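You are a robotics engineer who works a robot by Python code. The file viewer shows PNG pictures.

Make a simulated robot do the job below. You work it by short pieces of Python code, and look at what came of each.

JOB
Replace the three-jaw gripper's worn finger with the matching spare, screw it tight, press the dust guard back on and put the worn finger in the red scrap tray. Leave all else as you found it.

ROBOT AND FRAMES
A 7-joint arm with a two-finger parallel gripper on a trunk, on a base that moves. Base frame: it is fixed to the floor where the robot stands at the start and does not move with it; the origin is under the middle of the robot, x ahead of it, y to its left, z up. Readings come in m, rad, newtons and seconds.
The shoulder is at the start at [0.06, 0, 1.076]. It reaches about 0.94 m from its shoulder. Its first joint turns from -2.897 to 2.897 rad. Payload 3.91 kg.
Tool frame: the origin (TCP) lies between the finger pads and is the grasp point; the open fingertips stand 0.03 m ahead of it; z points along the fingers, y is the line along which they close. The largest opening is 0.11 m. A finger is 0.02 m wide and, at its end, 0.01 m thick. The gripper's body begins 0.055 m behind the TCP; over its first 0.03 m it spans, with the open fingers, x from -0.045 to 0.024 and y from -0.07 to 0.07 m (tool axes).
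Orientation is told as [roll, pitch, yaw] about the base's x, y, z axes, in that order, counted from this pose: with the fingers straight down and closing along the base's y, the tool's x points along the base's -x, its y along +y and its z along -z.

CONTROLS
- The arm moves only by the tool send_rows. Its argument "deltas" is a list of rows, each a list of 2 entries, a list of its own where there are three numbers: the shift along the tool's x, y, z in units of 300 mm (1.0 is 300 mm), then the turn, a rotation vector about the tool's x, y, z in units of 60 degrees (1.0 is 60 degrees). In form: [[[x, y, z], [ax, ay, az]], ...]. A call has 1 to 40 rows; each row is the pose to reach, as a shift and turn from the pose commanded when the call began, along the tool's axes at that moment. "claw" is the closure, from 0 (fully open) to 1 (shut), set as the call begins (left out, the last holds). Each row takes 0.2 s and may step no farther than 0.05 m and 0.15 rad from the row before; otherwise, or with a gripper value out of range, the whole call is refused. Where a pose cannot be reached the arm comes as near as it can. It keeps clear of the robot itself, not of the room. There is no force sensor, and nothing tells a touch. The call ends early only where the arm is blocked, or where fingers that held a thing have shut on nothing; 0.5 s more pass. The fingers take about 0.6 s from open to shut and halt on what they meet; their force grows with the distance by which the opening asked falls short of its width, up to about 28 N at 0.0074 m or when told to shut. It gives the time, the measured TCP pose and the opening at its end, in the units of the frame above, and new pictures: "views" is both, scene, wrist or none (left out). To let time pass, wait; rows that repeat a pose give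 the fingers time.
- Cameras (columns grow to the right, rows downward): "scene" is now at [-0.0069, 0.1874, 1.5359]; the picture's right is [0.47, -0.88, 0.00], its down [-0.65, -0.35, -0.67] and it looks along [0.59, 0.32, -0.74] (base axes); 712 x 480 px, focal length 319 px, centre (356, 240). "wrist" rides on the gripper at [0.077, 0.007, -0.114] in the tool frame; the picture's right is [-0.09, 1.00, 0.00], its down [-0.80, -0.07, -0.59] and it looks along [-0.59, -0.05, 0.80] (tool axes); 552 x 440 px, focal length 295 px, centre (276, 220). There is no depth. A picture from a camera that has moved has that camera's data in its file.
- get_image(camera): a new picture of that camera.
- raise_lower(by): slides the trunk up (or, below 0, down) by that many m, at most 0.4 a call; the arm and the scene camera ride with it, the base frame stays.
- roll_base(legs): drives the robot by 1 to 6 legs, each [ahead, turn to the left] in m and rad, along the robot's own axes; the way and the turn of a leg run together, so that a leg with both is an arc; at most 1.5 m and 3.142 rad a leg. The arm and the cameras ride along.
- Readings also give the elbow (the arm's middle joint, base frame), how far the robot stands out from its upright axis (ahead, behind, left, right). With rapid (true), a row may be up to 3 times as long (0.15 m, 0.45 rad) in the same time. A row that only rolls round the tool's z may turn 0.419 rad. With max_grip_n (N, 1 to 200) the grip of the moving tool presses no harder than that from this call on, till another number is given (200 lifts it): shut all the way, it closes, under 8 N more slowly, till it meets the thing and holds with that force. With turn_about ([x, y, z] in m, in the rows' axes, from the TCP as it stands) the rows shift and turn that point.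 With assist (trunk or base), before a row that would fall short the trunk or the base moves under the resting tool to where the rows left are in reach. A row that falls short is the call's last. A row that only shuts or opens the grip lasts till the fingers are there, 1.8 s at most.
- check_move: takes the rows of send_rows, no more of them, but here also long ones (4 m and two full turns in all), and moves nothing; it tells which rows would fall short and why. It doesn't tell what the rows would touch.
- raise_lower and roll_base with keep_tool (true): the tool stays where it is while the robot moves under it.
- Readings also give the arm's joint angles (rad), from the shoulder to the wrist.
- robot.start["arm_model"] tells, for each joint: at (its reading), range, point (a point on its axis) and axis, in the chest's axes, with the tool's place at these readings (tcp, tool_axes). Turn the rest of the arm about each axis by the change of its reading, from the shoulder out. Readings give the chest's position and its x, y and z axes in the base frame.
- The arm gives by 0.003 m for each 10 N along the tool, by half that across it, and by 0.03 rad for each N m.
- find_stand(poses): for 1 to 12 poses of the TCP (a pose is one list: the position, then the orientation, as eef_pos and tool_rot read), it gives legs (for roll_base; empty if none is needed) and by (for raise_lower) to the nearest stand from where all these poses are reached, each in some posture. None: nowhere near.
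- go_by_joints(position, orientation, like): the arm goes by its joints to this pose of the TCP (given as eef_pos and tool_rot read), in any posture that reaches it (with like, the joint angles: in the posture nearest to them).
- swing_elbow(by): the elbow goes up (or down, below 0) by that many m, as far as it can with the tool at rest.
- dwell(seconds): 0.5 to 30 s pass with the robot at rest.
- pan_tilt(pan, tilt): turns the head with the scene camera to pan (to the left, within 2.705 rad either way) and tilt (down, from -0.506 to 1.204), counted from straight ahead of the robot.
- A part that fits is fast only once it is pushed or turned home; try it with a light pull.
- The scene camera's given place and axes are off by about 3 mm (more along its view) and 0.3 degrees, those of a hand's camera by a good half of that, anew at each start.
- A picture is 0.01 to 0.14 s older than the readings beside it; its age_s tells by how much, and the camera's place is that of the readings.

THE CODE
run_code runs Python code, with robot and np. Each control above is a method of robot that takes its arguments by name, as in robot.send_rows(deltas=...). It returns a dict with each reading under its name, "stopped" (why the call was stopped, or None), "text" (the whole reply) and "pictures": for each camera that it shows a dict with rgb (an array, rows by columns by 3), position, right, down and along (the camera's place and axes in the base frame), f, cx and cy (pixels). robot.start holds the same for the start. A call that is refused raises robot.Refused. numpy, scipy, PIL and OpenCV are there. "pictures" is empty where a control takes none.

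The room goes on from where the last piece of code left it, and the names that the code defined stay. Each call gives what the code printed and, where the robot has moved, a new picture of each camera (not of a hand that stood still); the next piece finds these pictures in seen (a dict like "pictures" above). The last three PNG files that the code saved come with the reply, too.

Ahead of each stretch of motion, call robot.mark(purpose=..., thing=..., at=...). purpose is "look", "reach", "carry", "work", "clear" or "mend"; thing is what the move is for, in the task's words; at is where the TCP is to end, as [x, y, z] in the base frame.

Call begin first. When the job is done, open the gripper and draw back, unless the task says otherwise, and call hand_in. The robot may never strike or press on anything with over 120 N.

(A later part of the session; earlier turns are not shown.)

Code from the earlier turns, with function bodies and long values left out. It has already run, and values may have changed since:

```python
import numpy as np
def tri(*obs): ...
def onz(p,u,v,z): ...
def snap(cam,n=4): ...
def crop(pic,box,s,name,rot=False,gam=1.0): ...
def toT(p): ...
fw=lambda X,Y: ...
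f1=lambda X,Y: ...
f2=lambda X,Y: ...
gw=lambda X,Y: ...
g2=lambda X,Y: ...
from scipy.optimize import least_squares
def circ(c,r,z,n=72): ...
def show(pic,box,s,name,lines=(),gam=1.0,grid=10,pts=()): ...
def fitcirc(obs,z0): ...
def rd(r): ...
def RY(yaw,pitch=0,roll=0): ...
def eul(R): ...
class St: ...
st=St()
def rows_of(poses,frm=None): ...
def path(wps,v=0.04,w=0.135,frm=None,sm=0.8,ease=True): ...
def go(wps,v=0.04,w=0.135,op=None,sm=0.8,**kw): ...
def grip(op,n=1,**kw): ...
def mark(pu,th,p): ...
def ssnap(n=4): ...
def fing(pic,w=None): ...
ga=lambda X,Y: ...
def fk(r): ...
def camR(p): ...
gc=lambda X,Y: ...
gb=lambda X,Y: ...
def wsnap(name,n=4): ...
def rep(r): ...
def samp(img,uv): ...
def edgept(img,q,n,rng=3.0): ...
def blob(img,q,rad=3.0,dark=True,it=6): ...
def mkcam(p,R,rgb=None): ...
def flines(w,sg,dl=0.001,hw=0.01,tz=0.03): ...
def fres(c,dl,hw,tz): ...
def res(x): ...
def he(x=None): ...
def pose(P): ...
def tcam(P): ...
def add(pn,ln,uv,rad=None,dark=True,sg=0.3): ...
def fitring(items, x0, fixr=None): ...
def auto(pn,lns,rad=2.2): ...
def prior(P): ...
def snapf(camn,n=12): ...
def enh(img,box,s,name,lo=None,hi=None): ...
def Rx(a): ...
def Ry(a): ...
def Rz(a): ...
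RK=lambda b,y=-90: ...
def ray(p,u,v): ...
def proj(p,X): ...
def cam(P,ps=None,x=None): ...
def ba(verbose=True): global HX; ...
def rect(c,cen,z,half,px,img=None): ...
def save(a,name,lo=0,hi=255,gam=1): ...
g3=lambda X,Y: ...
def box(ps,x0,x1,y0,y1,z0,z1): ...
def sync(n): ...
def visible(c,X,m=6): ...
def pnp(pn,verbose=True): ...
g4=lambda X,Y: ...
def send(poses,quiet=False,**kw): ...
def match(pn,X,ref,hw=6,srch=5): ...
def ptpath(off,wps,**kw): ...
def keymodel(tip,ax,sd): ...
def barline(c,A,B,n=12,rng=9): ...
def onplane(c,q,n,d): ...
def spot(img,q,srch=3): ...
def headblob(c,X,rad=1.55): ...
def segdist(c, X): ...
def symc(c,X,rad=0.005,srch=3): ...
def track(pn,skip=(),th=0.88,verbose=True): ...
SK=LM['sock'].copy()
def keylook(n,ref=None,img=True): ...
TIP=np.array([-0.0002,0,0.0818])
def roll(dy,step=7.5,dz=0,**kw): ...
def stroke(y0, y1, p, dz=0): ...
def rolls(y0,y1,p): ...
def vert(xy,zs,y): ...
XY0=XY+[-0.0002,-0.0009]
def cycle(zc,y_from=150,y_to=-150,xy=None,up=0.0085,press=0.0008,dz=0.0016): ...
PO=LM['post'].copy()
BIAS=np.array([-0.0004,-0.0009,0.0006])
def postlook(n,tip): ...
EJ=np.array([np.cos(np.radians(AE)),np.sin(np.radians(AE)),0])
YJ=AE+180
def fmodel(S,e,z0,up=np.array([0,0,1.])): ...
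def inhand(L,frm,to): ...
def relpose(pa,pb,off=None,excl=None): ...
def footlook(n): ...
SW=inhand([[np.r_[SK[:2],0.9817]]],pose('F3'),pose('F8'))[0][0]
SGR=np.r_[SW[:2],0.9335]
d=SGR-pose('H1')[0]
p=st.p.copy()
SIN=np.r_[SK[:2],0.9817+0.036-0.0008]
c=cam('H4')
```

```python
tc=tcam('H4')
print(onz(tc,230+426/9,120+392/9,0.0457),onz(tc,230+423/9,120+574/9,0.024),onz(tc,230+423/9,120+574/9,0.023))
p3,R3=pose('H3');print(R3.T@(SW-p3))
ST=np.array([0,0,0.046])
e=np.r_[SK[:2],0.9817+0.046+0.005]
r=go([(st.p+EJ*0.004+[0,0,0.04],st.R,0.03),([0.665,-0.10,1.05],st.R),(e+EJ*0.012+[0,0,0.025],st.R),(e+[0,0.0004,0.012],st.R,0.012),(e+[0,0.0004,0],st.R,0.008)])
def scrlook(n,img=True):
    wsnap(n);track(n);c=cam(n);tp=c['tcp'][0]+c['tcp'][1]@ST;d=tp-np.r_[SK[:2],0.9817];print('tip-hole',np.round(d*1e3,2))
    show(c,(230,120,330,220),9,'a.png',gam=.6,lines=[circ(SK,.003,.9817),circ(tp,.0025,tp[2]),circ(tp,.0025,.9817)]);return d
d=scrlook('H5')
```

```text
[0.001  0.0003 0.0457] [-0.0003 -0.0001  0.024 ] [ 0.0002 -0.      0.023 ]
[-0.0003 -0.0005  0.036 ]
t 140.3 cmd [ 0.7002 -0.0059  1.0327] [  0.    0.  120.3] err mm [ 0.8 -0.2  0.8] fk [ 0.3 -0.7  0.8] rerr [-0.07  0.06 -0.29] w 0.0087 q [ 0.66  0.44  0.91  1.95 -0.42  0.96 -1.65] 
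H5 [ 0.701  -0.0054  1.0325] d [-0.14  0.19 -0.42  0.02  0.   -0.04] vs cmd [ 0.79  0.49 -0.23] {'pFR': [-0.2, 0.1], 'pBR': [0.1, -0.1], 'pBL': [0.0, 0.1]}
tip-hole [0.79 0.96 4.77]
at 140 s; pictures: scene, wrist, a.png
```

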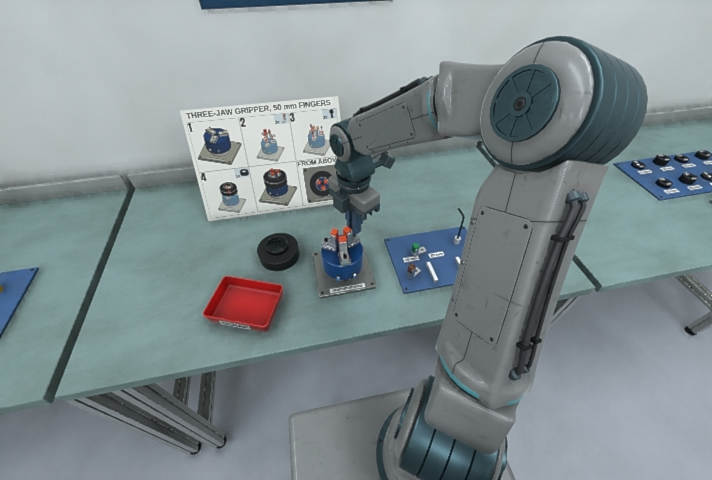

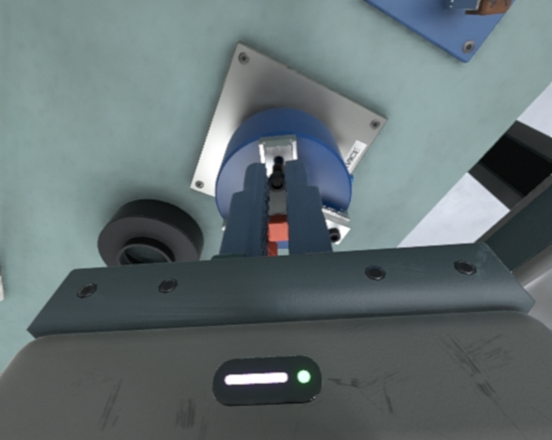

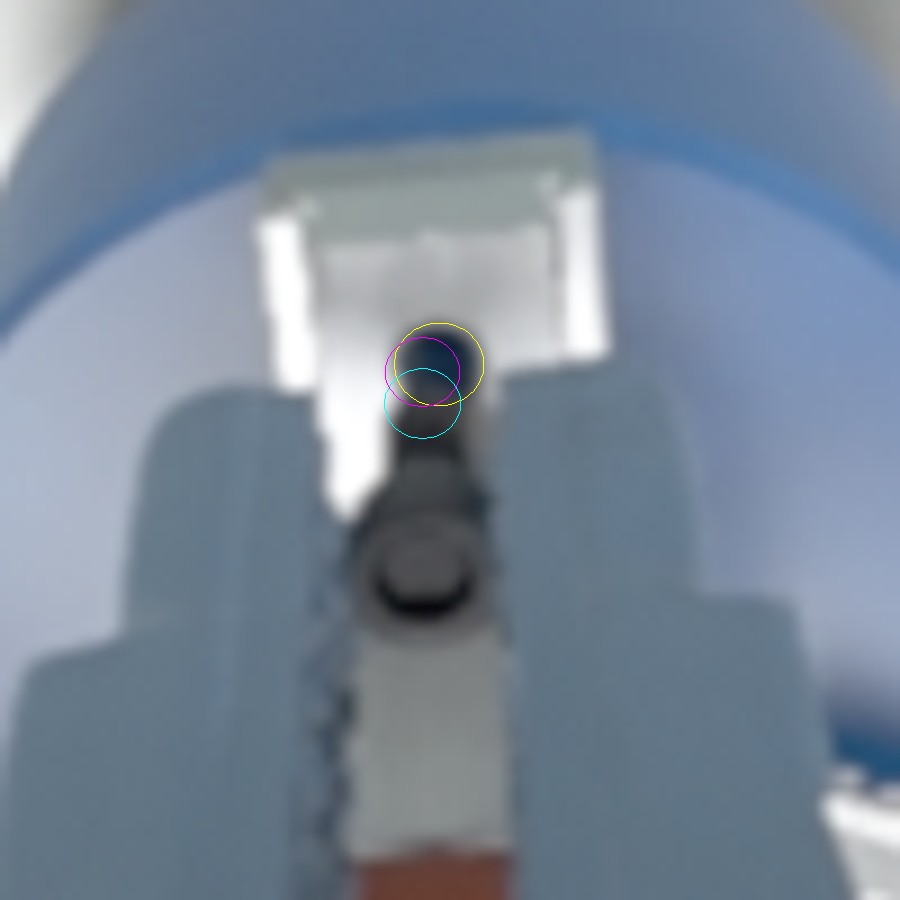

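```python
ST=np.array([-0.0007,0.0003,0.046])
p=st.p+[-0.0001,-0.0013,0]
r=send([(p-[0,0,z],st.R) for z in (0.001,0.0028,0.0036)])
d=scrlook('H6')
```

```text
t 141.1 cmd [ 0.7001 -0.0072  1.0291] [  0.    0.  120.3] err mm [ 1.7 -0.1  1.9] fk [ 0.8 -1.3  2.2] rerr [-0.01 -0.02 -0.29] w 0.0087 q [ 0.66  0.44  0.91  1.95 -0.42  0.95 -1.65] 
H6 [ 0.7008 -0.007   1.03  ] d [-1.24 -0.26 -0.98 -0.02  0.03 -0.02] vs cmd [0.7  0.2  0.86] {'pFR': [-0.1, -0.1], 'pBR': [0.2, 0.1], 'pBL': [0.0, -0.1]}
tip-hole [-0.04 -0.23  2.26]
at 141 s; pictures: scene, wrist, a.png
```

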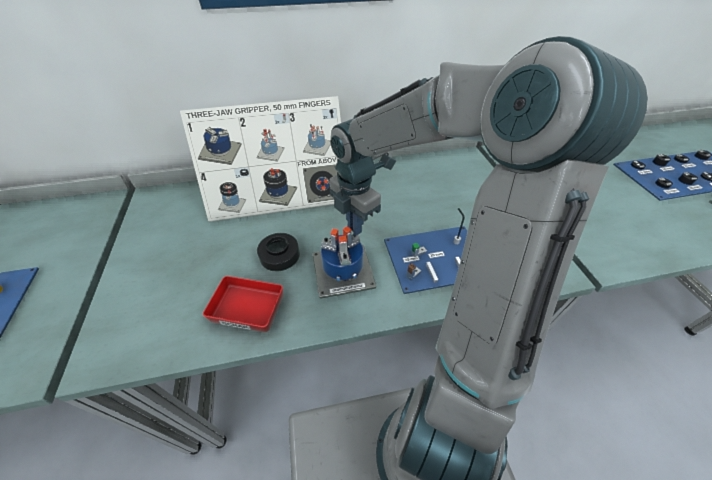

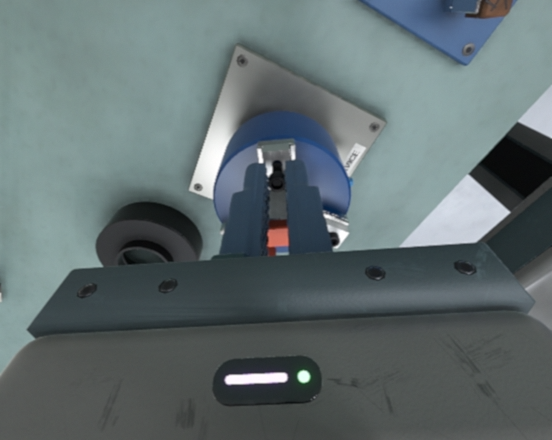

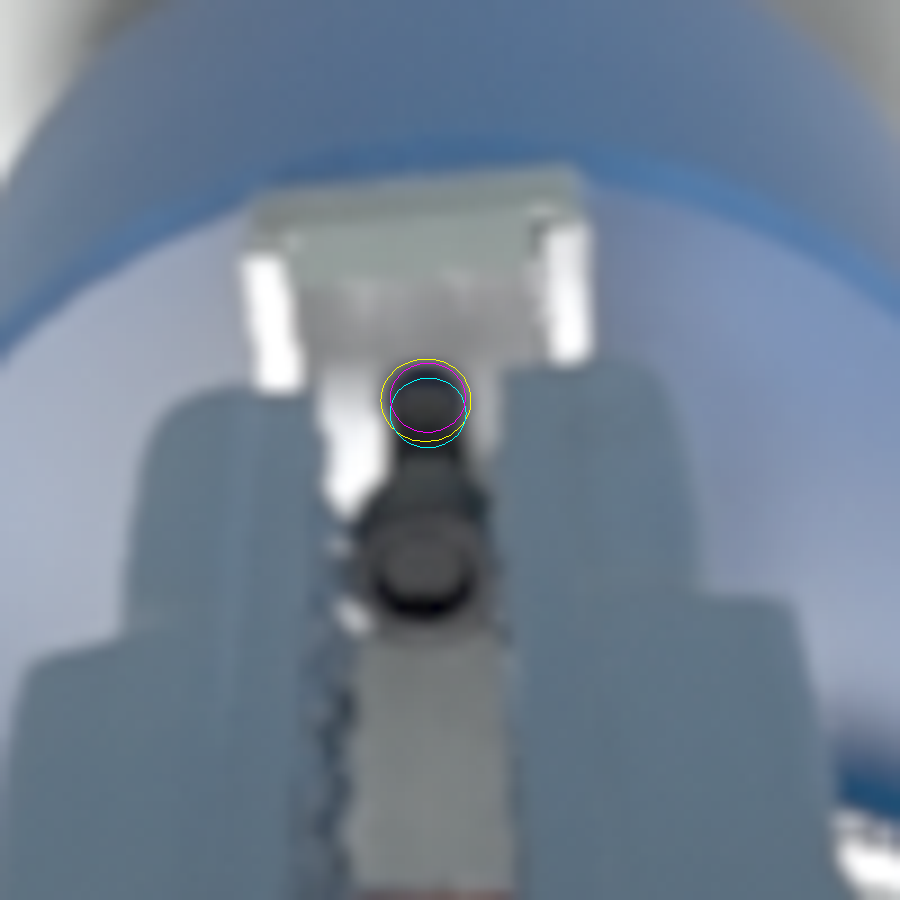

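```python
p=st.p+[0.0,0.0002,0]
r=send([(p-[0,0,z],st.R) for z in (0.0015,0.003,0.0045,0.006)])
d=scrlook('H7')
```

```text
t 142.3 cmd [ 0.7001 -0.007   1.0231] [  0.    0.  120.3] err mm [ 0.9 -0.7 -0.1] fk [ 0.8 -1.3  1.5] rerr [-0.1  -0.08 -0.31] w 0.0087 q [ 0.65  0.45  0.9   1.96 -0.44  0.94 -1.64] 
H7 [ 0.7007 -0.0068  1.023 ] d [-0.64  0.33 -0.72  0.01  0.03 -0.04] vs cmd [ 0.66  0.26 -0.06] {'pFR': [-0.1, 0.1], 'pBR': [0.1, 0.0], 'pBL': [0.1, -0.1]}
tip-hole [-0.03  0.01 -4.66]
at 142 s; pictures: scene, wrist, a.png
```

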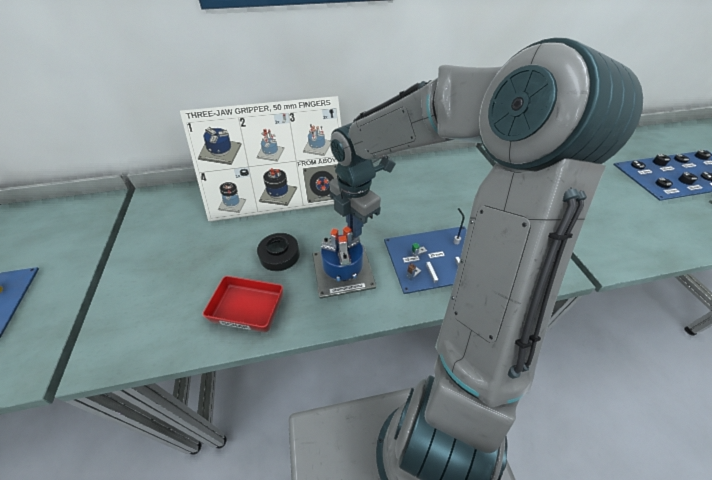

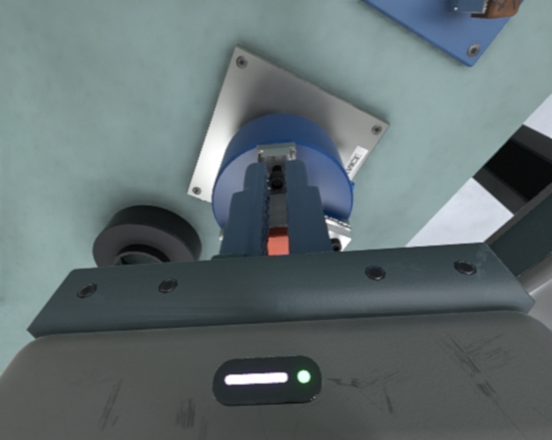

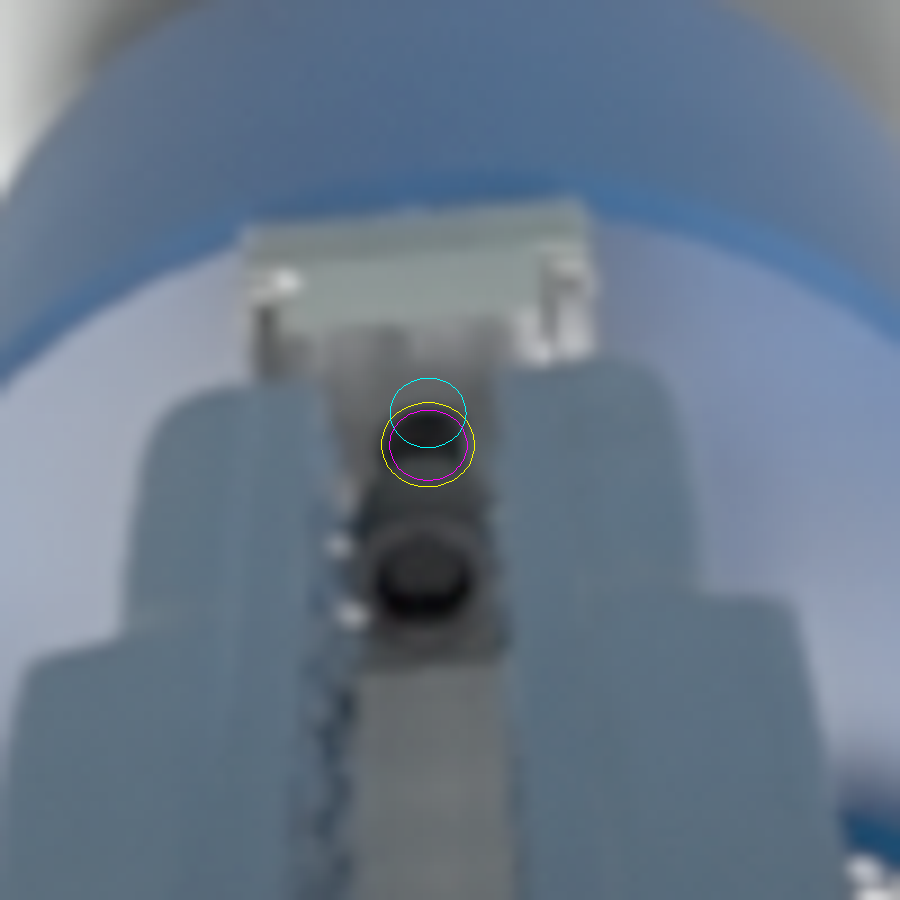

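```python
p=st.p+[-0.0001,0.0001,0]
r=send([(p-[0,0,z],st.R) for z in (0.002,0.004,0.006,0.0072)])
d=scrlook('H8')
```

```text
t 143.3 cmd [ 0.7    -0.0069  1.0159] [  0.    0.  120.3] err mm [ 0.5 -0.3  2.3] fk [ 0.6 -0.9  3.1] rerr [-0.04 -0.14 -0.19] w 0.0087 q [ 0.64  0.46  0.89  1.97 -0.44  0.92 -1.63] 
H8 [ 0.7005 -0.0067  1.0175] d [ 0.03  0.05 -0.56 -0.01  0.   -0.03] vs cmd [0.48 0.25 1.64] {'pFR': [-0.1, 0.0], 'pBR': [0.0, -0.0], 'pBL': [0.1, -0.0]}
tip-hole [ -0.28   0.09 -10.16]
at 143 s; pictures: scene, wrist, a.png
```

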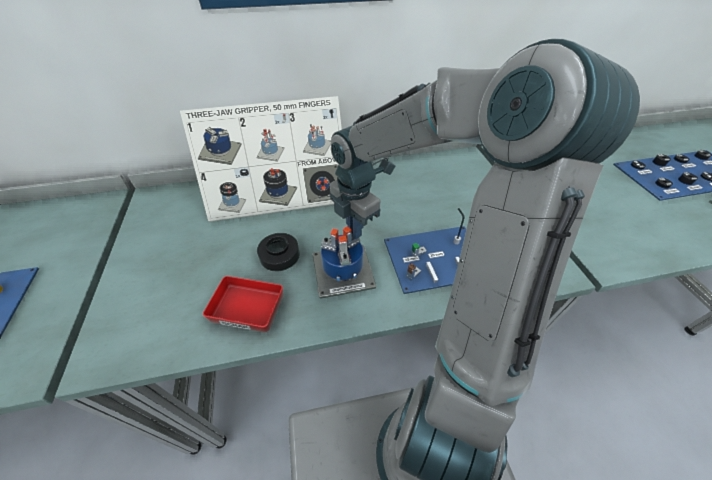

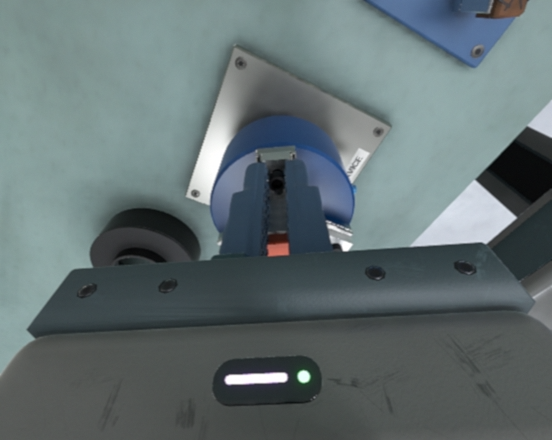

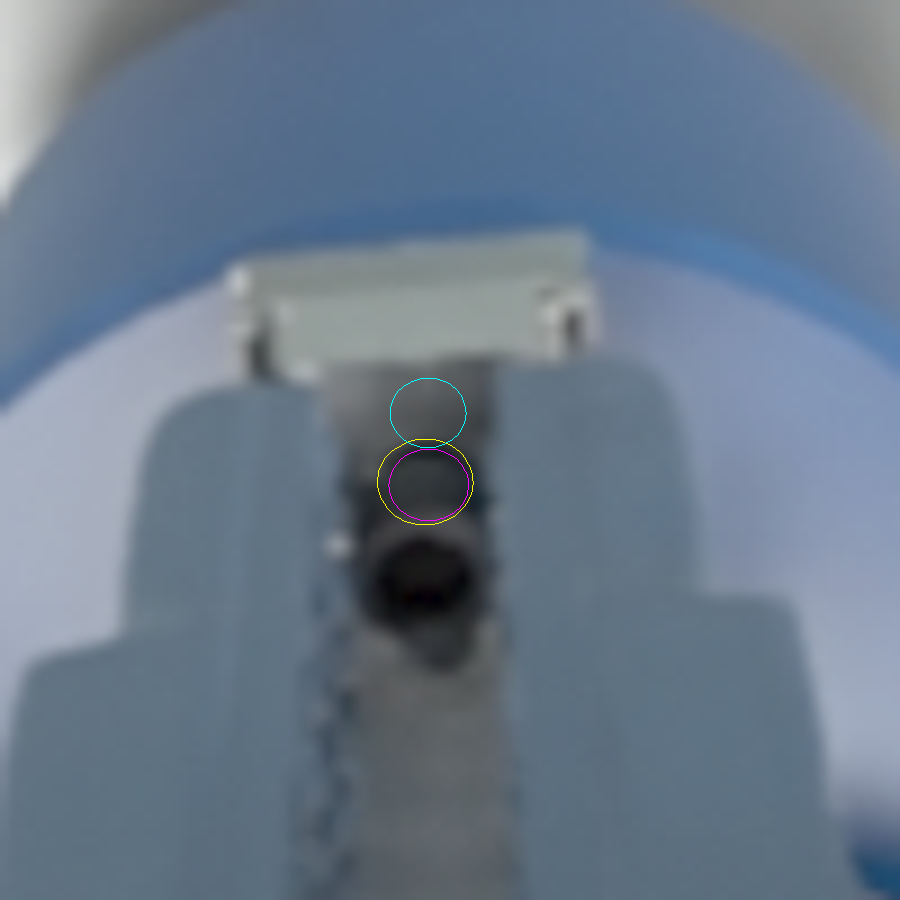

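```python
p=st.p.copy()
mark('clear','screw',p+[0,0,0.025])
r=send([(p+[0,0,0.001],st.R)]*2+path([(p+[0,0,0.025],st.R)],v=0.014),claw=1-0.026/0.11)
H9=wsnap('H9',8);track('H9');FH=snapf('wrist',12)
save(np.hstack([rect(cam('H9'),SK,SK[2]+0.0052,0.0075,2.5e-5,FH),rect(cam('F2'),SK,SK[2]+0.0052,0.0075,2.5e-5)]).mean(2),'a.png',5,60)
def keyfit(views,x0=(0.0005,0,0.068,0)):
    obs=[]
    for n,z0,z1,rg in views:
        f=lambda z:PO+[x0[0]+x0[2]*z,x0[1]+x0[3]*z,z]
        qs,ws=barline(cam(n),f(z0),f(z1),rng=rg);obs+=[(cam(n),q) for q in qs]
    def res(x):
        o=[]
        for c,q in obs:
            a,b=proj(c,np.array([PO+[x[0],x[1],0],PO+[x[0]+x[2]*.07,x[1]+x[3]*.07,.07]]));n=np.array([b[1]-a[1],a[0]-b[0]]);o.append((q-a)@n/np.linalg.norm(n))
        return o
    s=least_squares(res,x0,loss='soft_l1',f_scale=.3,x_scale=[1e-3,1e-3,.02,.02]);return s.x,np.round(s.fun,1)
KF,e_=keyfit([('G2',0.016,0.060,11),('E3',0.03,0.064,8)]);print(KF,e_)
ax=np.array([KF[2],KF[3],1]);ax/=np.linalg.norm(ax);tipk=PO+[KF[0],KF[1],0]-ax*0.0167
show(cam('G2'),(290,100,520,250),5,'b.png',gam=.7,lines=[keymodel(tipk,ax,np.array([ax[2],0,-ax[0]]))])
```

```text
t 145.0 cmd [ 0.7    -0.0069  1.0409] [  0.    0.  120.3] err mm [ 1.5 -1.6 -1.1] fk [-0.5 -2.1  0.8] rerr [-0.1  -0.02 -0.26] w 0.0258 q [ 0.67  0.42  0.92  1.94 -0.4   0.97 -1.67] 
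H9 [ 0.7    -0.0073  1.0404] d [-0.73 -0.06  0.22  0.01  0.03 -0.02] vs cmd [-0.   -0.38 -0.46] {'pFR': [-0.0, -0.0], 'pBR': [0.1, -0.0], 'pBL': [-0.1, 0.1]}
[ 0.0006 -0.0005  0.0629  0.0088] [ 0.6  0.1 -2.6 -0.  -0.  -0.  -0.  -0.1 -0.1  0.1 -0.   0.1 -0.  -0.  -0.   0.   0.   0.1 -0.   0.  -0.1 -0.   0.  -0. ]
at 145 s; pictures: scene, wrist, a.png, b.png
```

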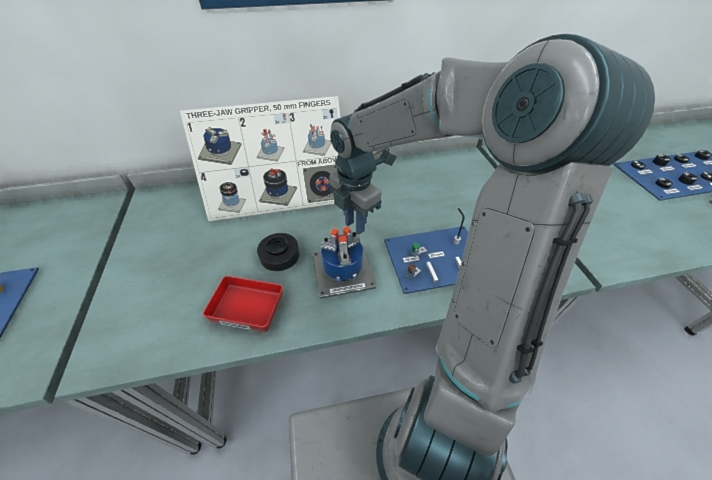

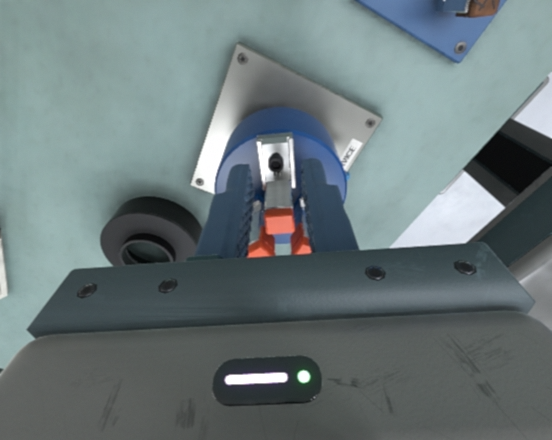

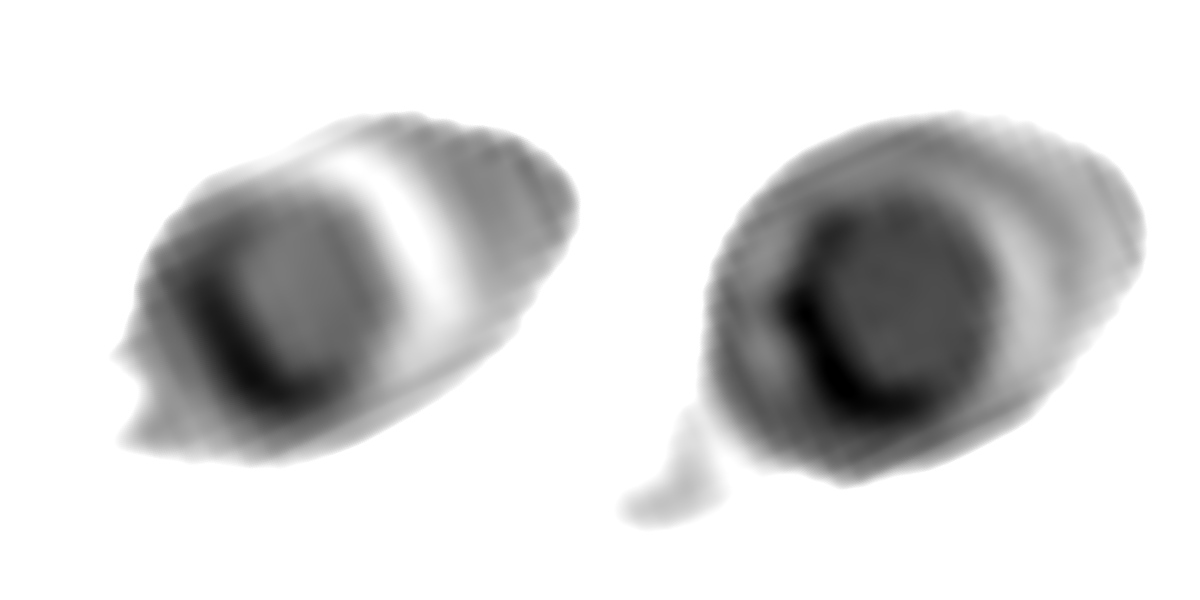

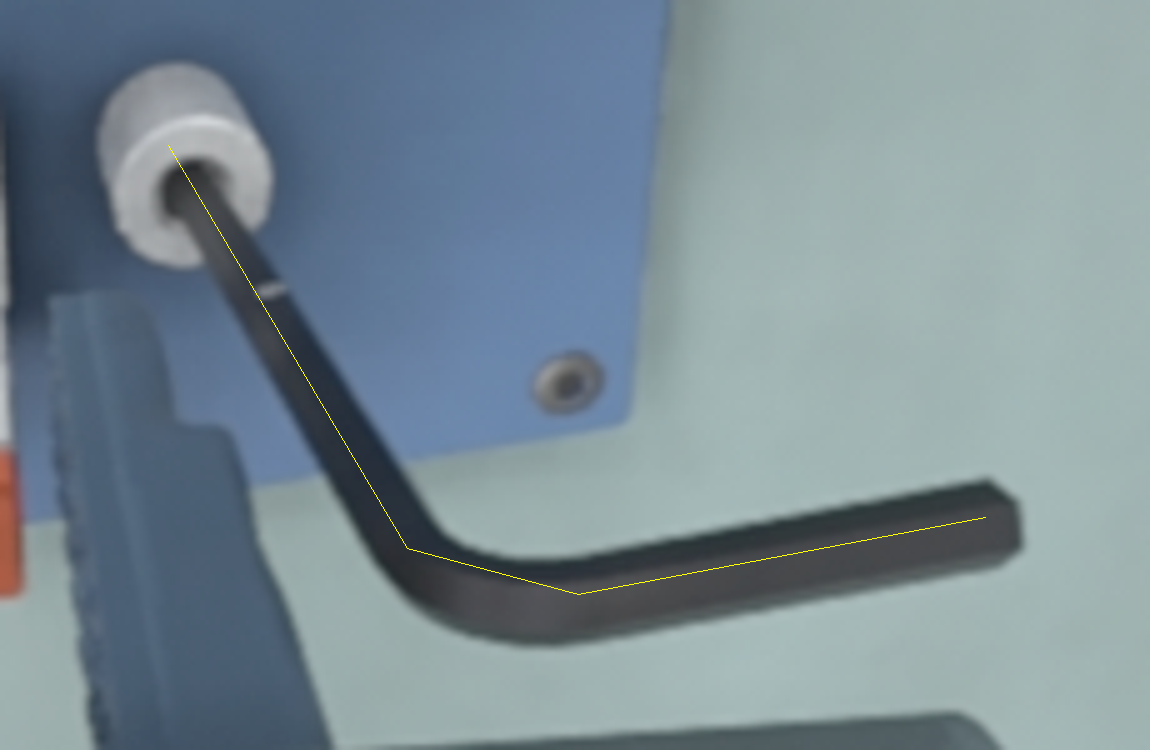

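```python
RG=Ry(3.75)@RY(0);G=PO+[0.00055,0,0]-RG[:,2]*0.065
mark('reach','hex key',G)
Gc=G+[0.0009,0.0008,-0.0003]
r=go([([0.706,-0.04,1.062],RY(105)),(Gc-RG[:,2]*0.07,RG),(Gc-RG[:,2]*0.05,RG,0.02),(Gc,RG,0.02)],w=0.147,op=0.022)
I1=wsnap('I1');track('I1',skip=('post',))
c=cam('I1');p6,R6=pose('I1');print(R6.T@(G-p6),R6.T@(G+RG[:,2]*.08-p6))
show(c,(170,60,370,260),5,'a.png',gam=0.7,lines=[circ(PO,.0085,PO[2]),keymodel(G+RG[:,2]*.0818,-RG[:,2],-RG[:,0])])
```

```text
t 149.2 cmd [ 0.7122 -0.2923  0.9699] [0.  3.8 0. ] err mm [ 0.2 -1.2  1.5] fk [-0.4 -1.2  2.1] rerr [-0.2   0.08 -0.06] w 0.0217 q [ 0.73  0.61  0.33  1.68 -0.27  0.96 -0.29] 
I1 [ 0.7118 -0.2937  0.9711] d [-0.35 -0.2   0.27  0.03 -0.   -0.  ] vs cmd [-0.47 -1.37  1.21] {'l1': [0.2, -0.2], 'l2': [-0.0, -0.1], 'l3': [-0.1, 0.2], 'l4': [0.1, -0.1], 'gh1': [-0.3, -0.0], 'mBL': [0.0, 0.1]}
[0.0004 0.0006 0.0009] [0.0002 0.0008 0.0809]
at 149 s; pictures: scene, wrist, a.png
```

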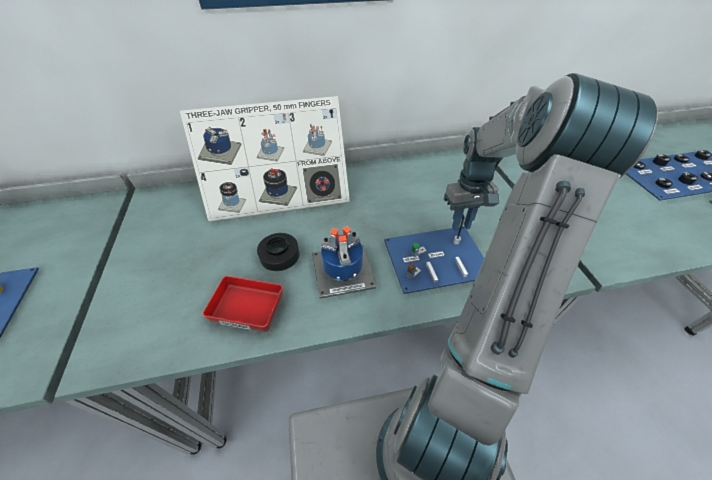

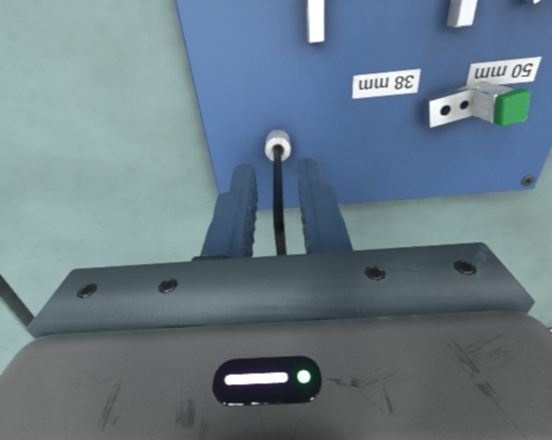

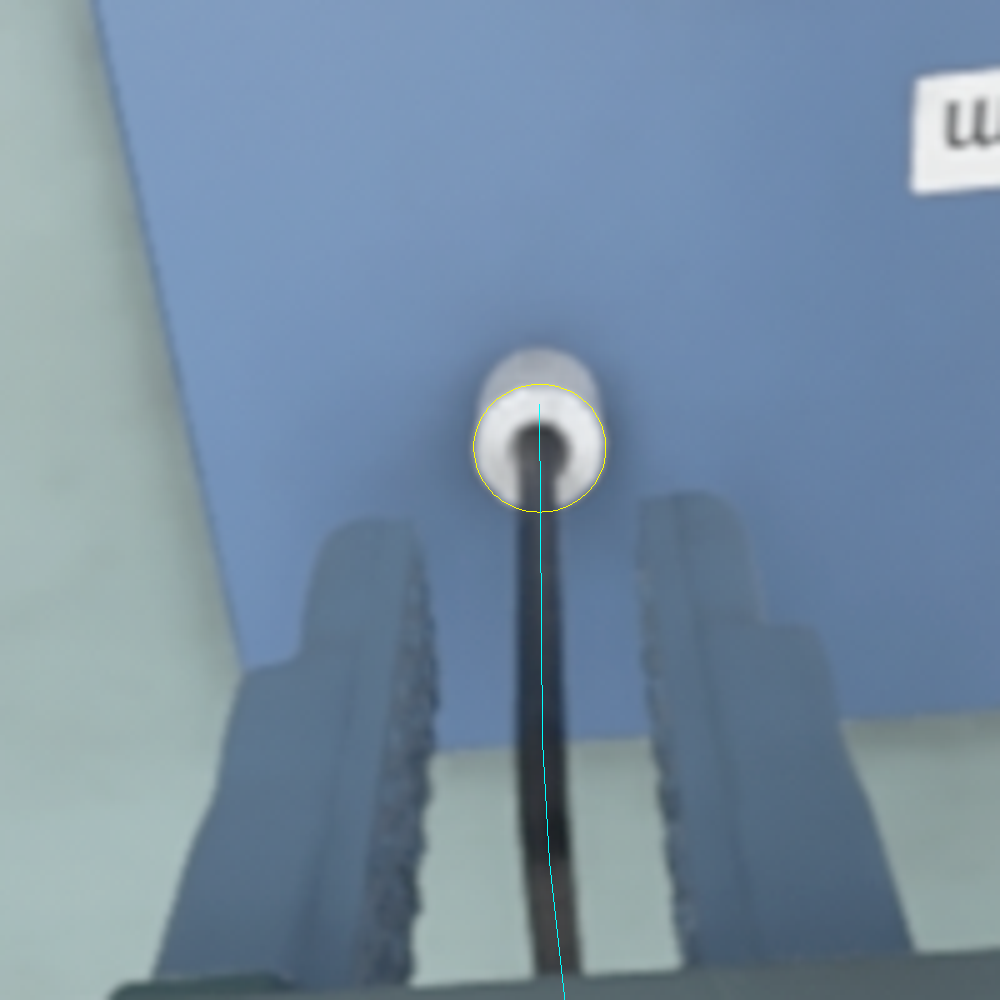

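```python
r=send([(st.p+[-0.0002,0.0005,-0.0005],st.R)]*4,claw=1.0)
I2=wsnap('I2');track('I2',skip=('post',));p7,R7=pose('I2');TIP2=R7.T@(G+RG[:,2]*.0818-p7);print(R7.T@(G-p7),TIP2,relpose('C7','I2'))
TIP_OLD=TIP.copy();TIP=np.array([TIP2[0],0,TIP2[2]])
if 0.003<r['gripper_width']<0.006:
    e=np.r_[XY0,SK[2]+0.0057+TIP[2]+0.004]
    mark('carry','hex key',e)
    r=go([(st.p-RG[:,2]*0.03,RG,0.015),([0.712,-0.27,1.06],RY(25)),([0.702,-0.04,1.125],RY(132)),(e+[0,0,0.025],RY(150),0.025),(e,RY(150),0.012)],w=0.147)
    tp=keylook('J1');print(relpose('D12','J1'),relpose('D11','J1'))
```

```text
t 150.4 cmd [ 0.712  -0.2918  0.9694] [0.  3.8 0. ] err mm [ 0.3 -1.2  1.8] fk [-0.6 -1.6  2.2] rerr [-0.24 -0.16 -0.07] w 0.0044 q [ 0.74  0.61  0.33  1.69 -0.27  0.95 -0.29] 
I2 [ 0.7117 -0.293   0.971 ] d [-0.77 -0.17 -0.43 -0.02  0.01 -0.01] vs cmd [-0.38 -1.21  1.63] {'l1': [0.1, -0.1], 'l2': [-0.1, -0.1], 'l3': [0.0, 0.0], 'l4': [0.2, 0.0], 'gh1': [-0.2, -0.1], 'mBL': [-0.0, 0.1]}
[ 0.0003 -0.0001  0.0009] [0.0005 0.0004 0.0826] (array([ 0.0012, -0.0002,  0.0001]), np.float64(21.984263041054596), 1091)
t 155.5 cmd [ 0.7006 -0.0061  1.0801] [  0.   0. 150.] err mm [ 0.1 -1.3  0.3] fk [-0.5 -1.6  1.4] rerr [ 0.01  0.06 -0.13] w 0.0044 q [ 0.78  0.4   1.06  1.88 -0.4   1.09 -2.18] 
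J1 [ 0.7    -0.0064  1.0807] d [-0.32  0.16  0.16  0.03  0.   -0.04] vs cmd [-0.61 -0.36  0.68] {'pFR': [-0.1, -0.1], 'pBR': [0.3, 0.1], 'pBL': [-0.2, 0.0]}
tip-SK mm [ 0.29 -0.28 10.38] yaw [ -0.05  -0.01 149.88]
(array([-0.    , -0.0003,  0.0081]), np.float64(4.923013401355497), 2208) (array([-0.    ,  0.0001,  0.0083]), np.float64(5.38229812740953), 2180)
at 155 s; pictures: scene, wrist, a.png
```

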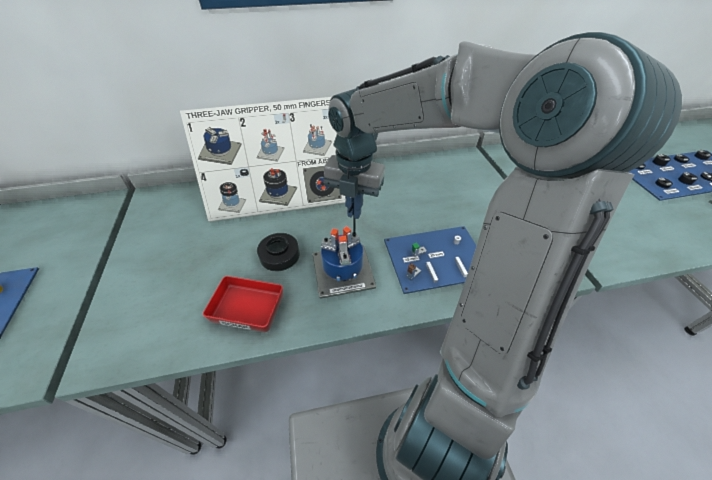

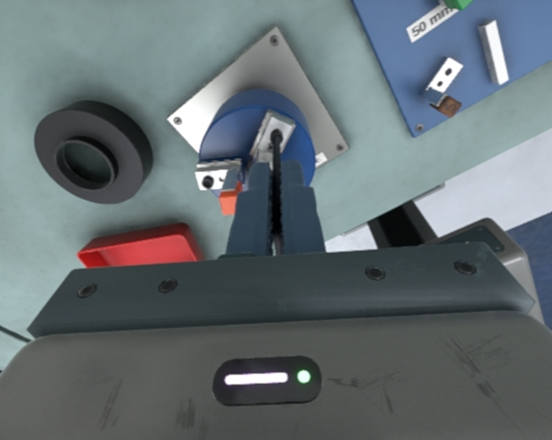

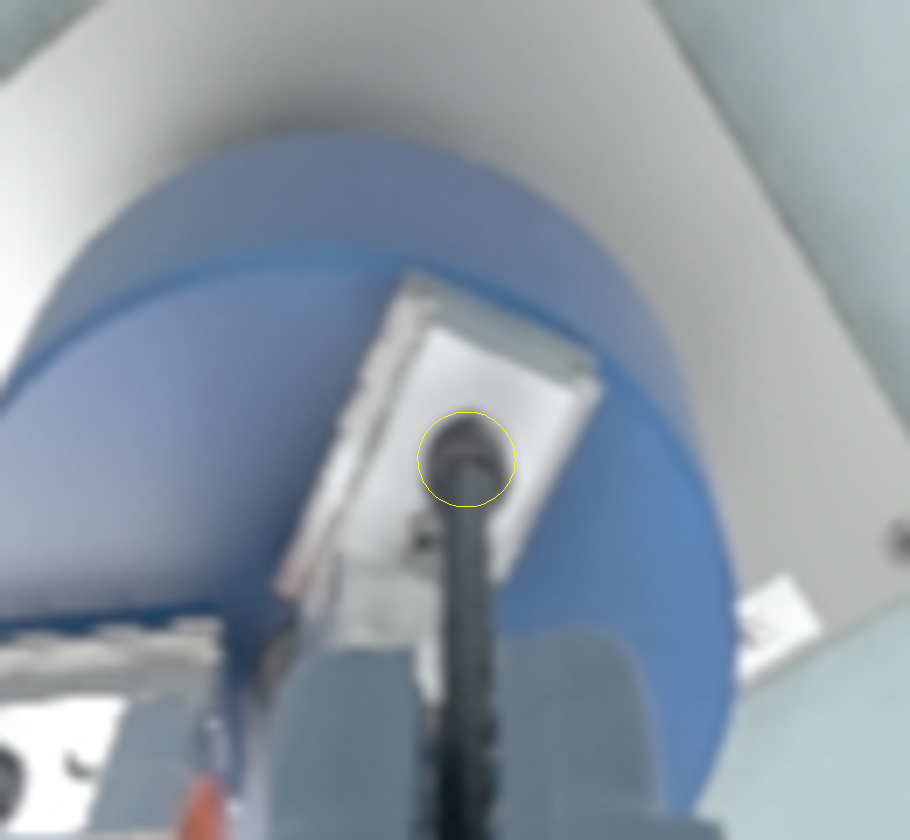

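```python
XY1=XY0+[-0.0005,0.0003]
mark('work','screw of the new finger',[*XY1,1.068])
r=send(vert(XY1,[1.078,1.075,1.072,1.070],150))
tp=keylook('J2');print(relpose('D12','J2'),relpose('D11','J2'))
```

```text
t 156.4 cmd [ 0.7001 -0.0058  1.07  ] [  0.   0. 150.] err mm [-1.  -0.   2.5] fk [ 0.3 -0.4  3.2] rerr [ 0.04 -0.04 -0.05] w 0.0044 q [ 0.77  0.42  1.05  1.9  -0.41  1.07 -2.17] 
J2 [ 0.6994 -0.0061  1.0729] d [-0.13 -0.22 -0.01  0.01 -0.01 -0.04] vs cmd [-0.73 -0.29  2.89] {'pFR': [-0.1, -0.1], 'pBR': [0.3, 0.1], 'pBL': [-0.2, 0.0]}
tip-SK mm [-0.28  0.07  2.53] yaw [ -0.05   0.03 149.81]
(array([-0.0005, -0.0001,  0.0002]), np.float64(4.199844084996338), 2208) (array([-0.0005,  0.0003,  0.0003]), np.float64(4.251936855890816), 2180)
at 156 s; pictures: scene, wrist, a.png
```

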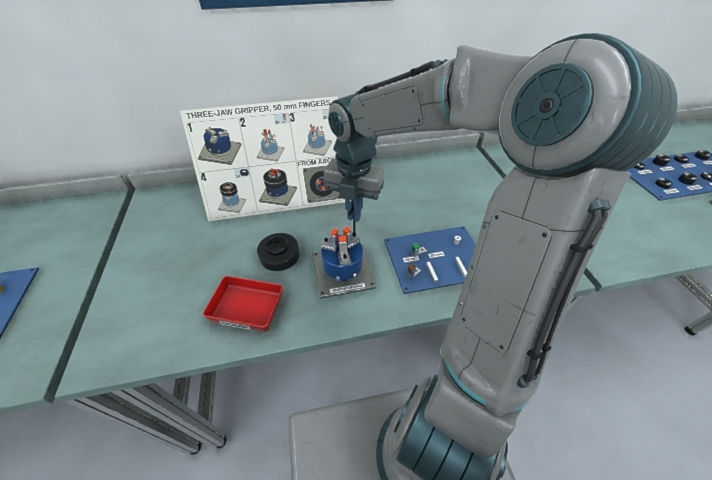

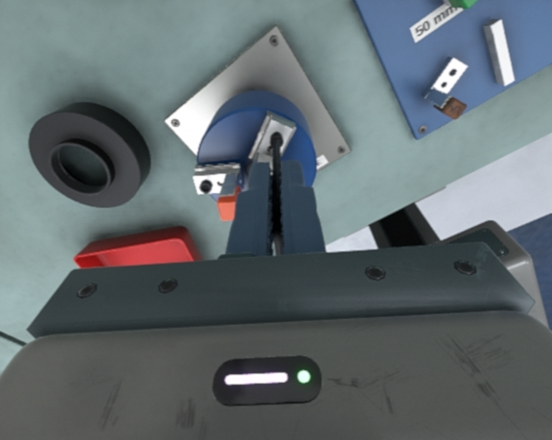

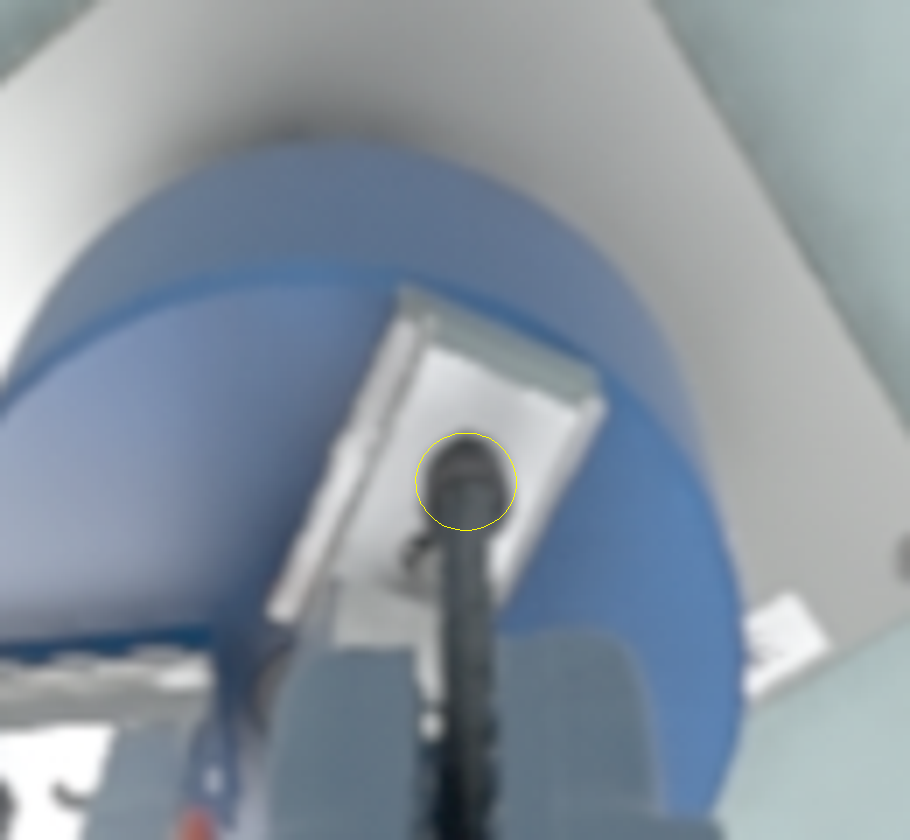

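```python
r=send(stroke(150,-150,st.p,-0.0006))
tp=keylook('J3');print(relpose('D6','J3'))
```

```text
t 159.6 cmd [ 0.7001 -0.0058  1.0694] [   0.    0. -150.] err mm [ 0.5 -1.   3.6] fk [ 0.1 -1.1  2.3] rerr [-0.24  0.05  0.21] w 0.0044 q [ 0.02  0.25  0.11  1.9  -0.04  1.    2.71] 
J3 [ 0.6996 -0.0062  1.0725] d [-0.06 -0.47 -0.02 -0.01  0.01  0.07] vs cmd [-0.52 -0.36  3.1 ] {'l1': [0.2, -0.1], 'l3': [-0.4, 0.2], 'l4': [0.2, -0.1], 'post': [0.1, -0.2], 'pBR': [-0.0, 0.1]}
tip-SK mm [-0.18  0.07  2.14] yaw [   0.21   -0.15 -149.68]
(array([-0.0008, -0.0003,  0.0039]), np.float64(18.460296673160975), 3694)
at 160 s; pictures: scene, wrist, a.png
```

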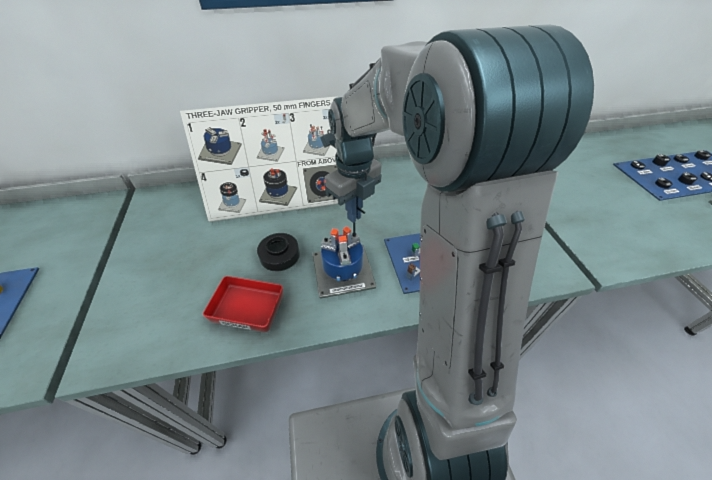

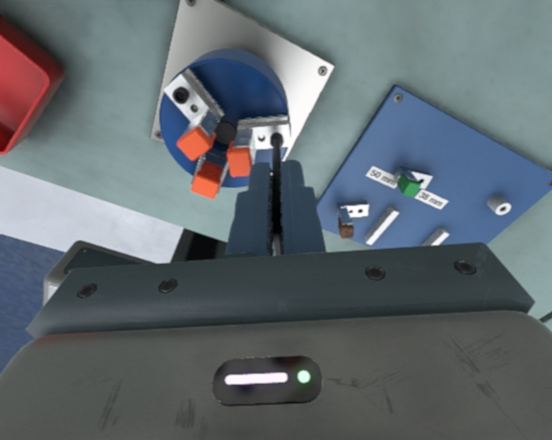

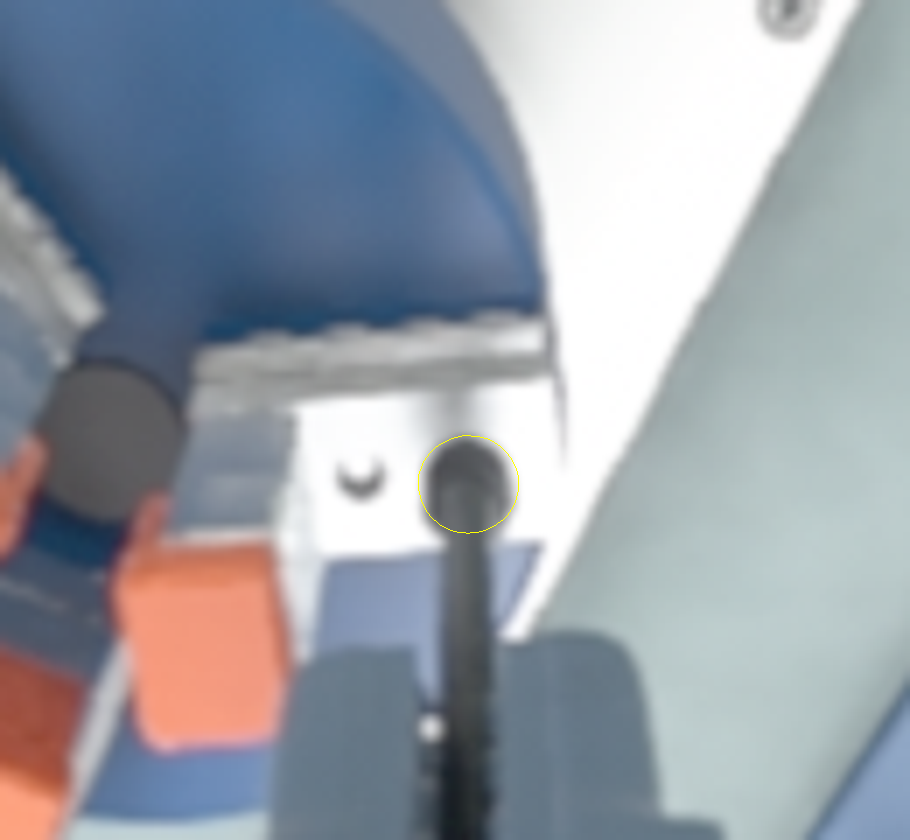

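```python
prev='J3';k=4
for i in range(4):
    r=send(cycle(st.p[2],y_from=-150,y_to=150,xy=XY1,press=0.0008,dz=0.0));n=f'J{k}';k+=1;keylook(n);d=relpose(prev,n);print('rise',np.round(d[0]*1e3,2),np.round(relpose('J3',n)[0]*1e3,2));prev=n
    if r['stopped'] or not(-0.0011<d[0][2]<-0.0006) or r['gripper_width']>0.0049: break
```

```text
t 166.8 cmd [ 0.7001 -0.0058  1.0686] [   0.    0. -150.] err mm [ 0.  -1.   3.4] fk [-0.4 -1.3  2.6] rerr [-0.23  0.06 -0.02] w 0.0044 q [-0.02  0.25  0.06  1.9  -0.02  1.    2.7 ] 
J4 [ 0.6996 -0.0063  1.0714] d [0.11 0.51 0.05 0.02 0.   0.08] vs cmd [-0.49 -0.55  2.81] {'l1': [0.1, -0.0], 'l3': [-0.2, 0.1], 'l4': [-0.0, 0.1], 'post': [0.3, -0.2], 'pBR': [-0.1, 0.0]}
tip-SK mm [-0.15 -0.05  1.05] yaw [   0.17   -0.13 -150.  ]
rise [-0.13  0.05 -0.8 ] [-0.13  0.05 -0.8 ]
t 174.1 cmd [ 0.7001 -0.0058  1.0678] [   0.    0. -150.] err mm [0.3 0.1 3.5] fk [-0.2 -0.9  2. ] rerr [-0.23  0.09  0.17] w 0.0044 q [-0.08  0.25 -0.    1.9  -0.    1.    2.68] 
J5 [ 0.6995 -0.0064  1.0705] d [-0.21 -0.7   0.42 -0.07  0.02  0.13] vs cmd [-0.61 -0.65  2.72] {'l1': [0.3, -0.1], 'l3': [-0.4, 0.2], 'l4': [0.2, -0.1], 'post': [0.3, -0.1], 'pBR': [-0.1, 0.1]}
tip-SK mm [-0.24 -0.23  0.17] yaw [   0.23   -0.13 -149.81]
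rise [-0.03 -0.11 -0.88] [-0.17 -0.06 -1.69]
t 181.2 cmd [ 0.7001 -0.0058  1.067 ] [   0.    0. -150.] err mm [ 0.  -1.9  2.6] fk [ 0.6 -1.5  3.2] rerr [-0.07  0.03 -0.12] w 0.0044 q [-0.11  0.25 -0.04  1.9   0.01  1.    2.67] 
J6 [ 0.6998 -0.0067  1.07  ] d [-0.19  0.26 -0.09  0.03  0.02  0.07] vs cmd [-0.3  -0.91  2.99] {'l1': [0.2, -0.1], 'l3': [-0.4, 0.1], 'l4': [0.0, -0.0], 'post': [0.2, -0.2], 'pBR': [-0.1, 0.1]}
tip-SK mm [-0.19 -0.19 -0.37] yaw [  -0.05   -0.19 -150.03]
rise [ 0.    0.01 -0.77] [-0.21 -0.03 -2.47]
t 188.5 cmd [ 0.7001 -0.0058  1.0662] [   0.    0. -150.] err mm [-0.9 -1.7  3.1] fk [ 0.  -1.2  2.7] rerr [0.1  0.02 0.03] w 0.0044 q [-0.13  0.25 -0.07  1.9   0.02  0.99  2.66] 
J7 [ 0.6996 -0.0069  1.0691] d [ 0.33  0.52  0.11  0.01 -0.01  0.08] vs cmd [-0.57 -1.11  2.91] {'l1': [0.3, -0.0], 'l3': [-0.3, 0.2], 'l4': [-0.1, -0.0], 'post': [0.3, -0.2], 'pBR': [-0.1, -0.0]}
tip-SK mm [-0.26 -0.2  -1.25] yaw [  -0.09   -0.   -149.89]
rise [ 0.    0.04 -0.79] [-0.2   0.   -3.28]
at 188 s; pictures: scene, wrist, a.png
```

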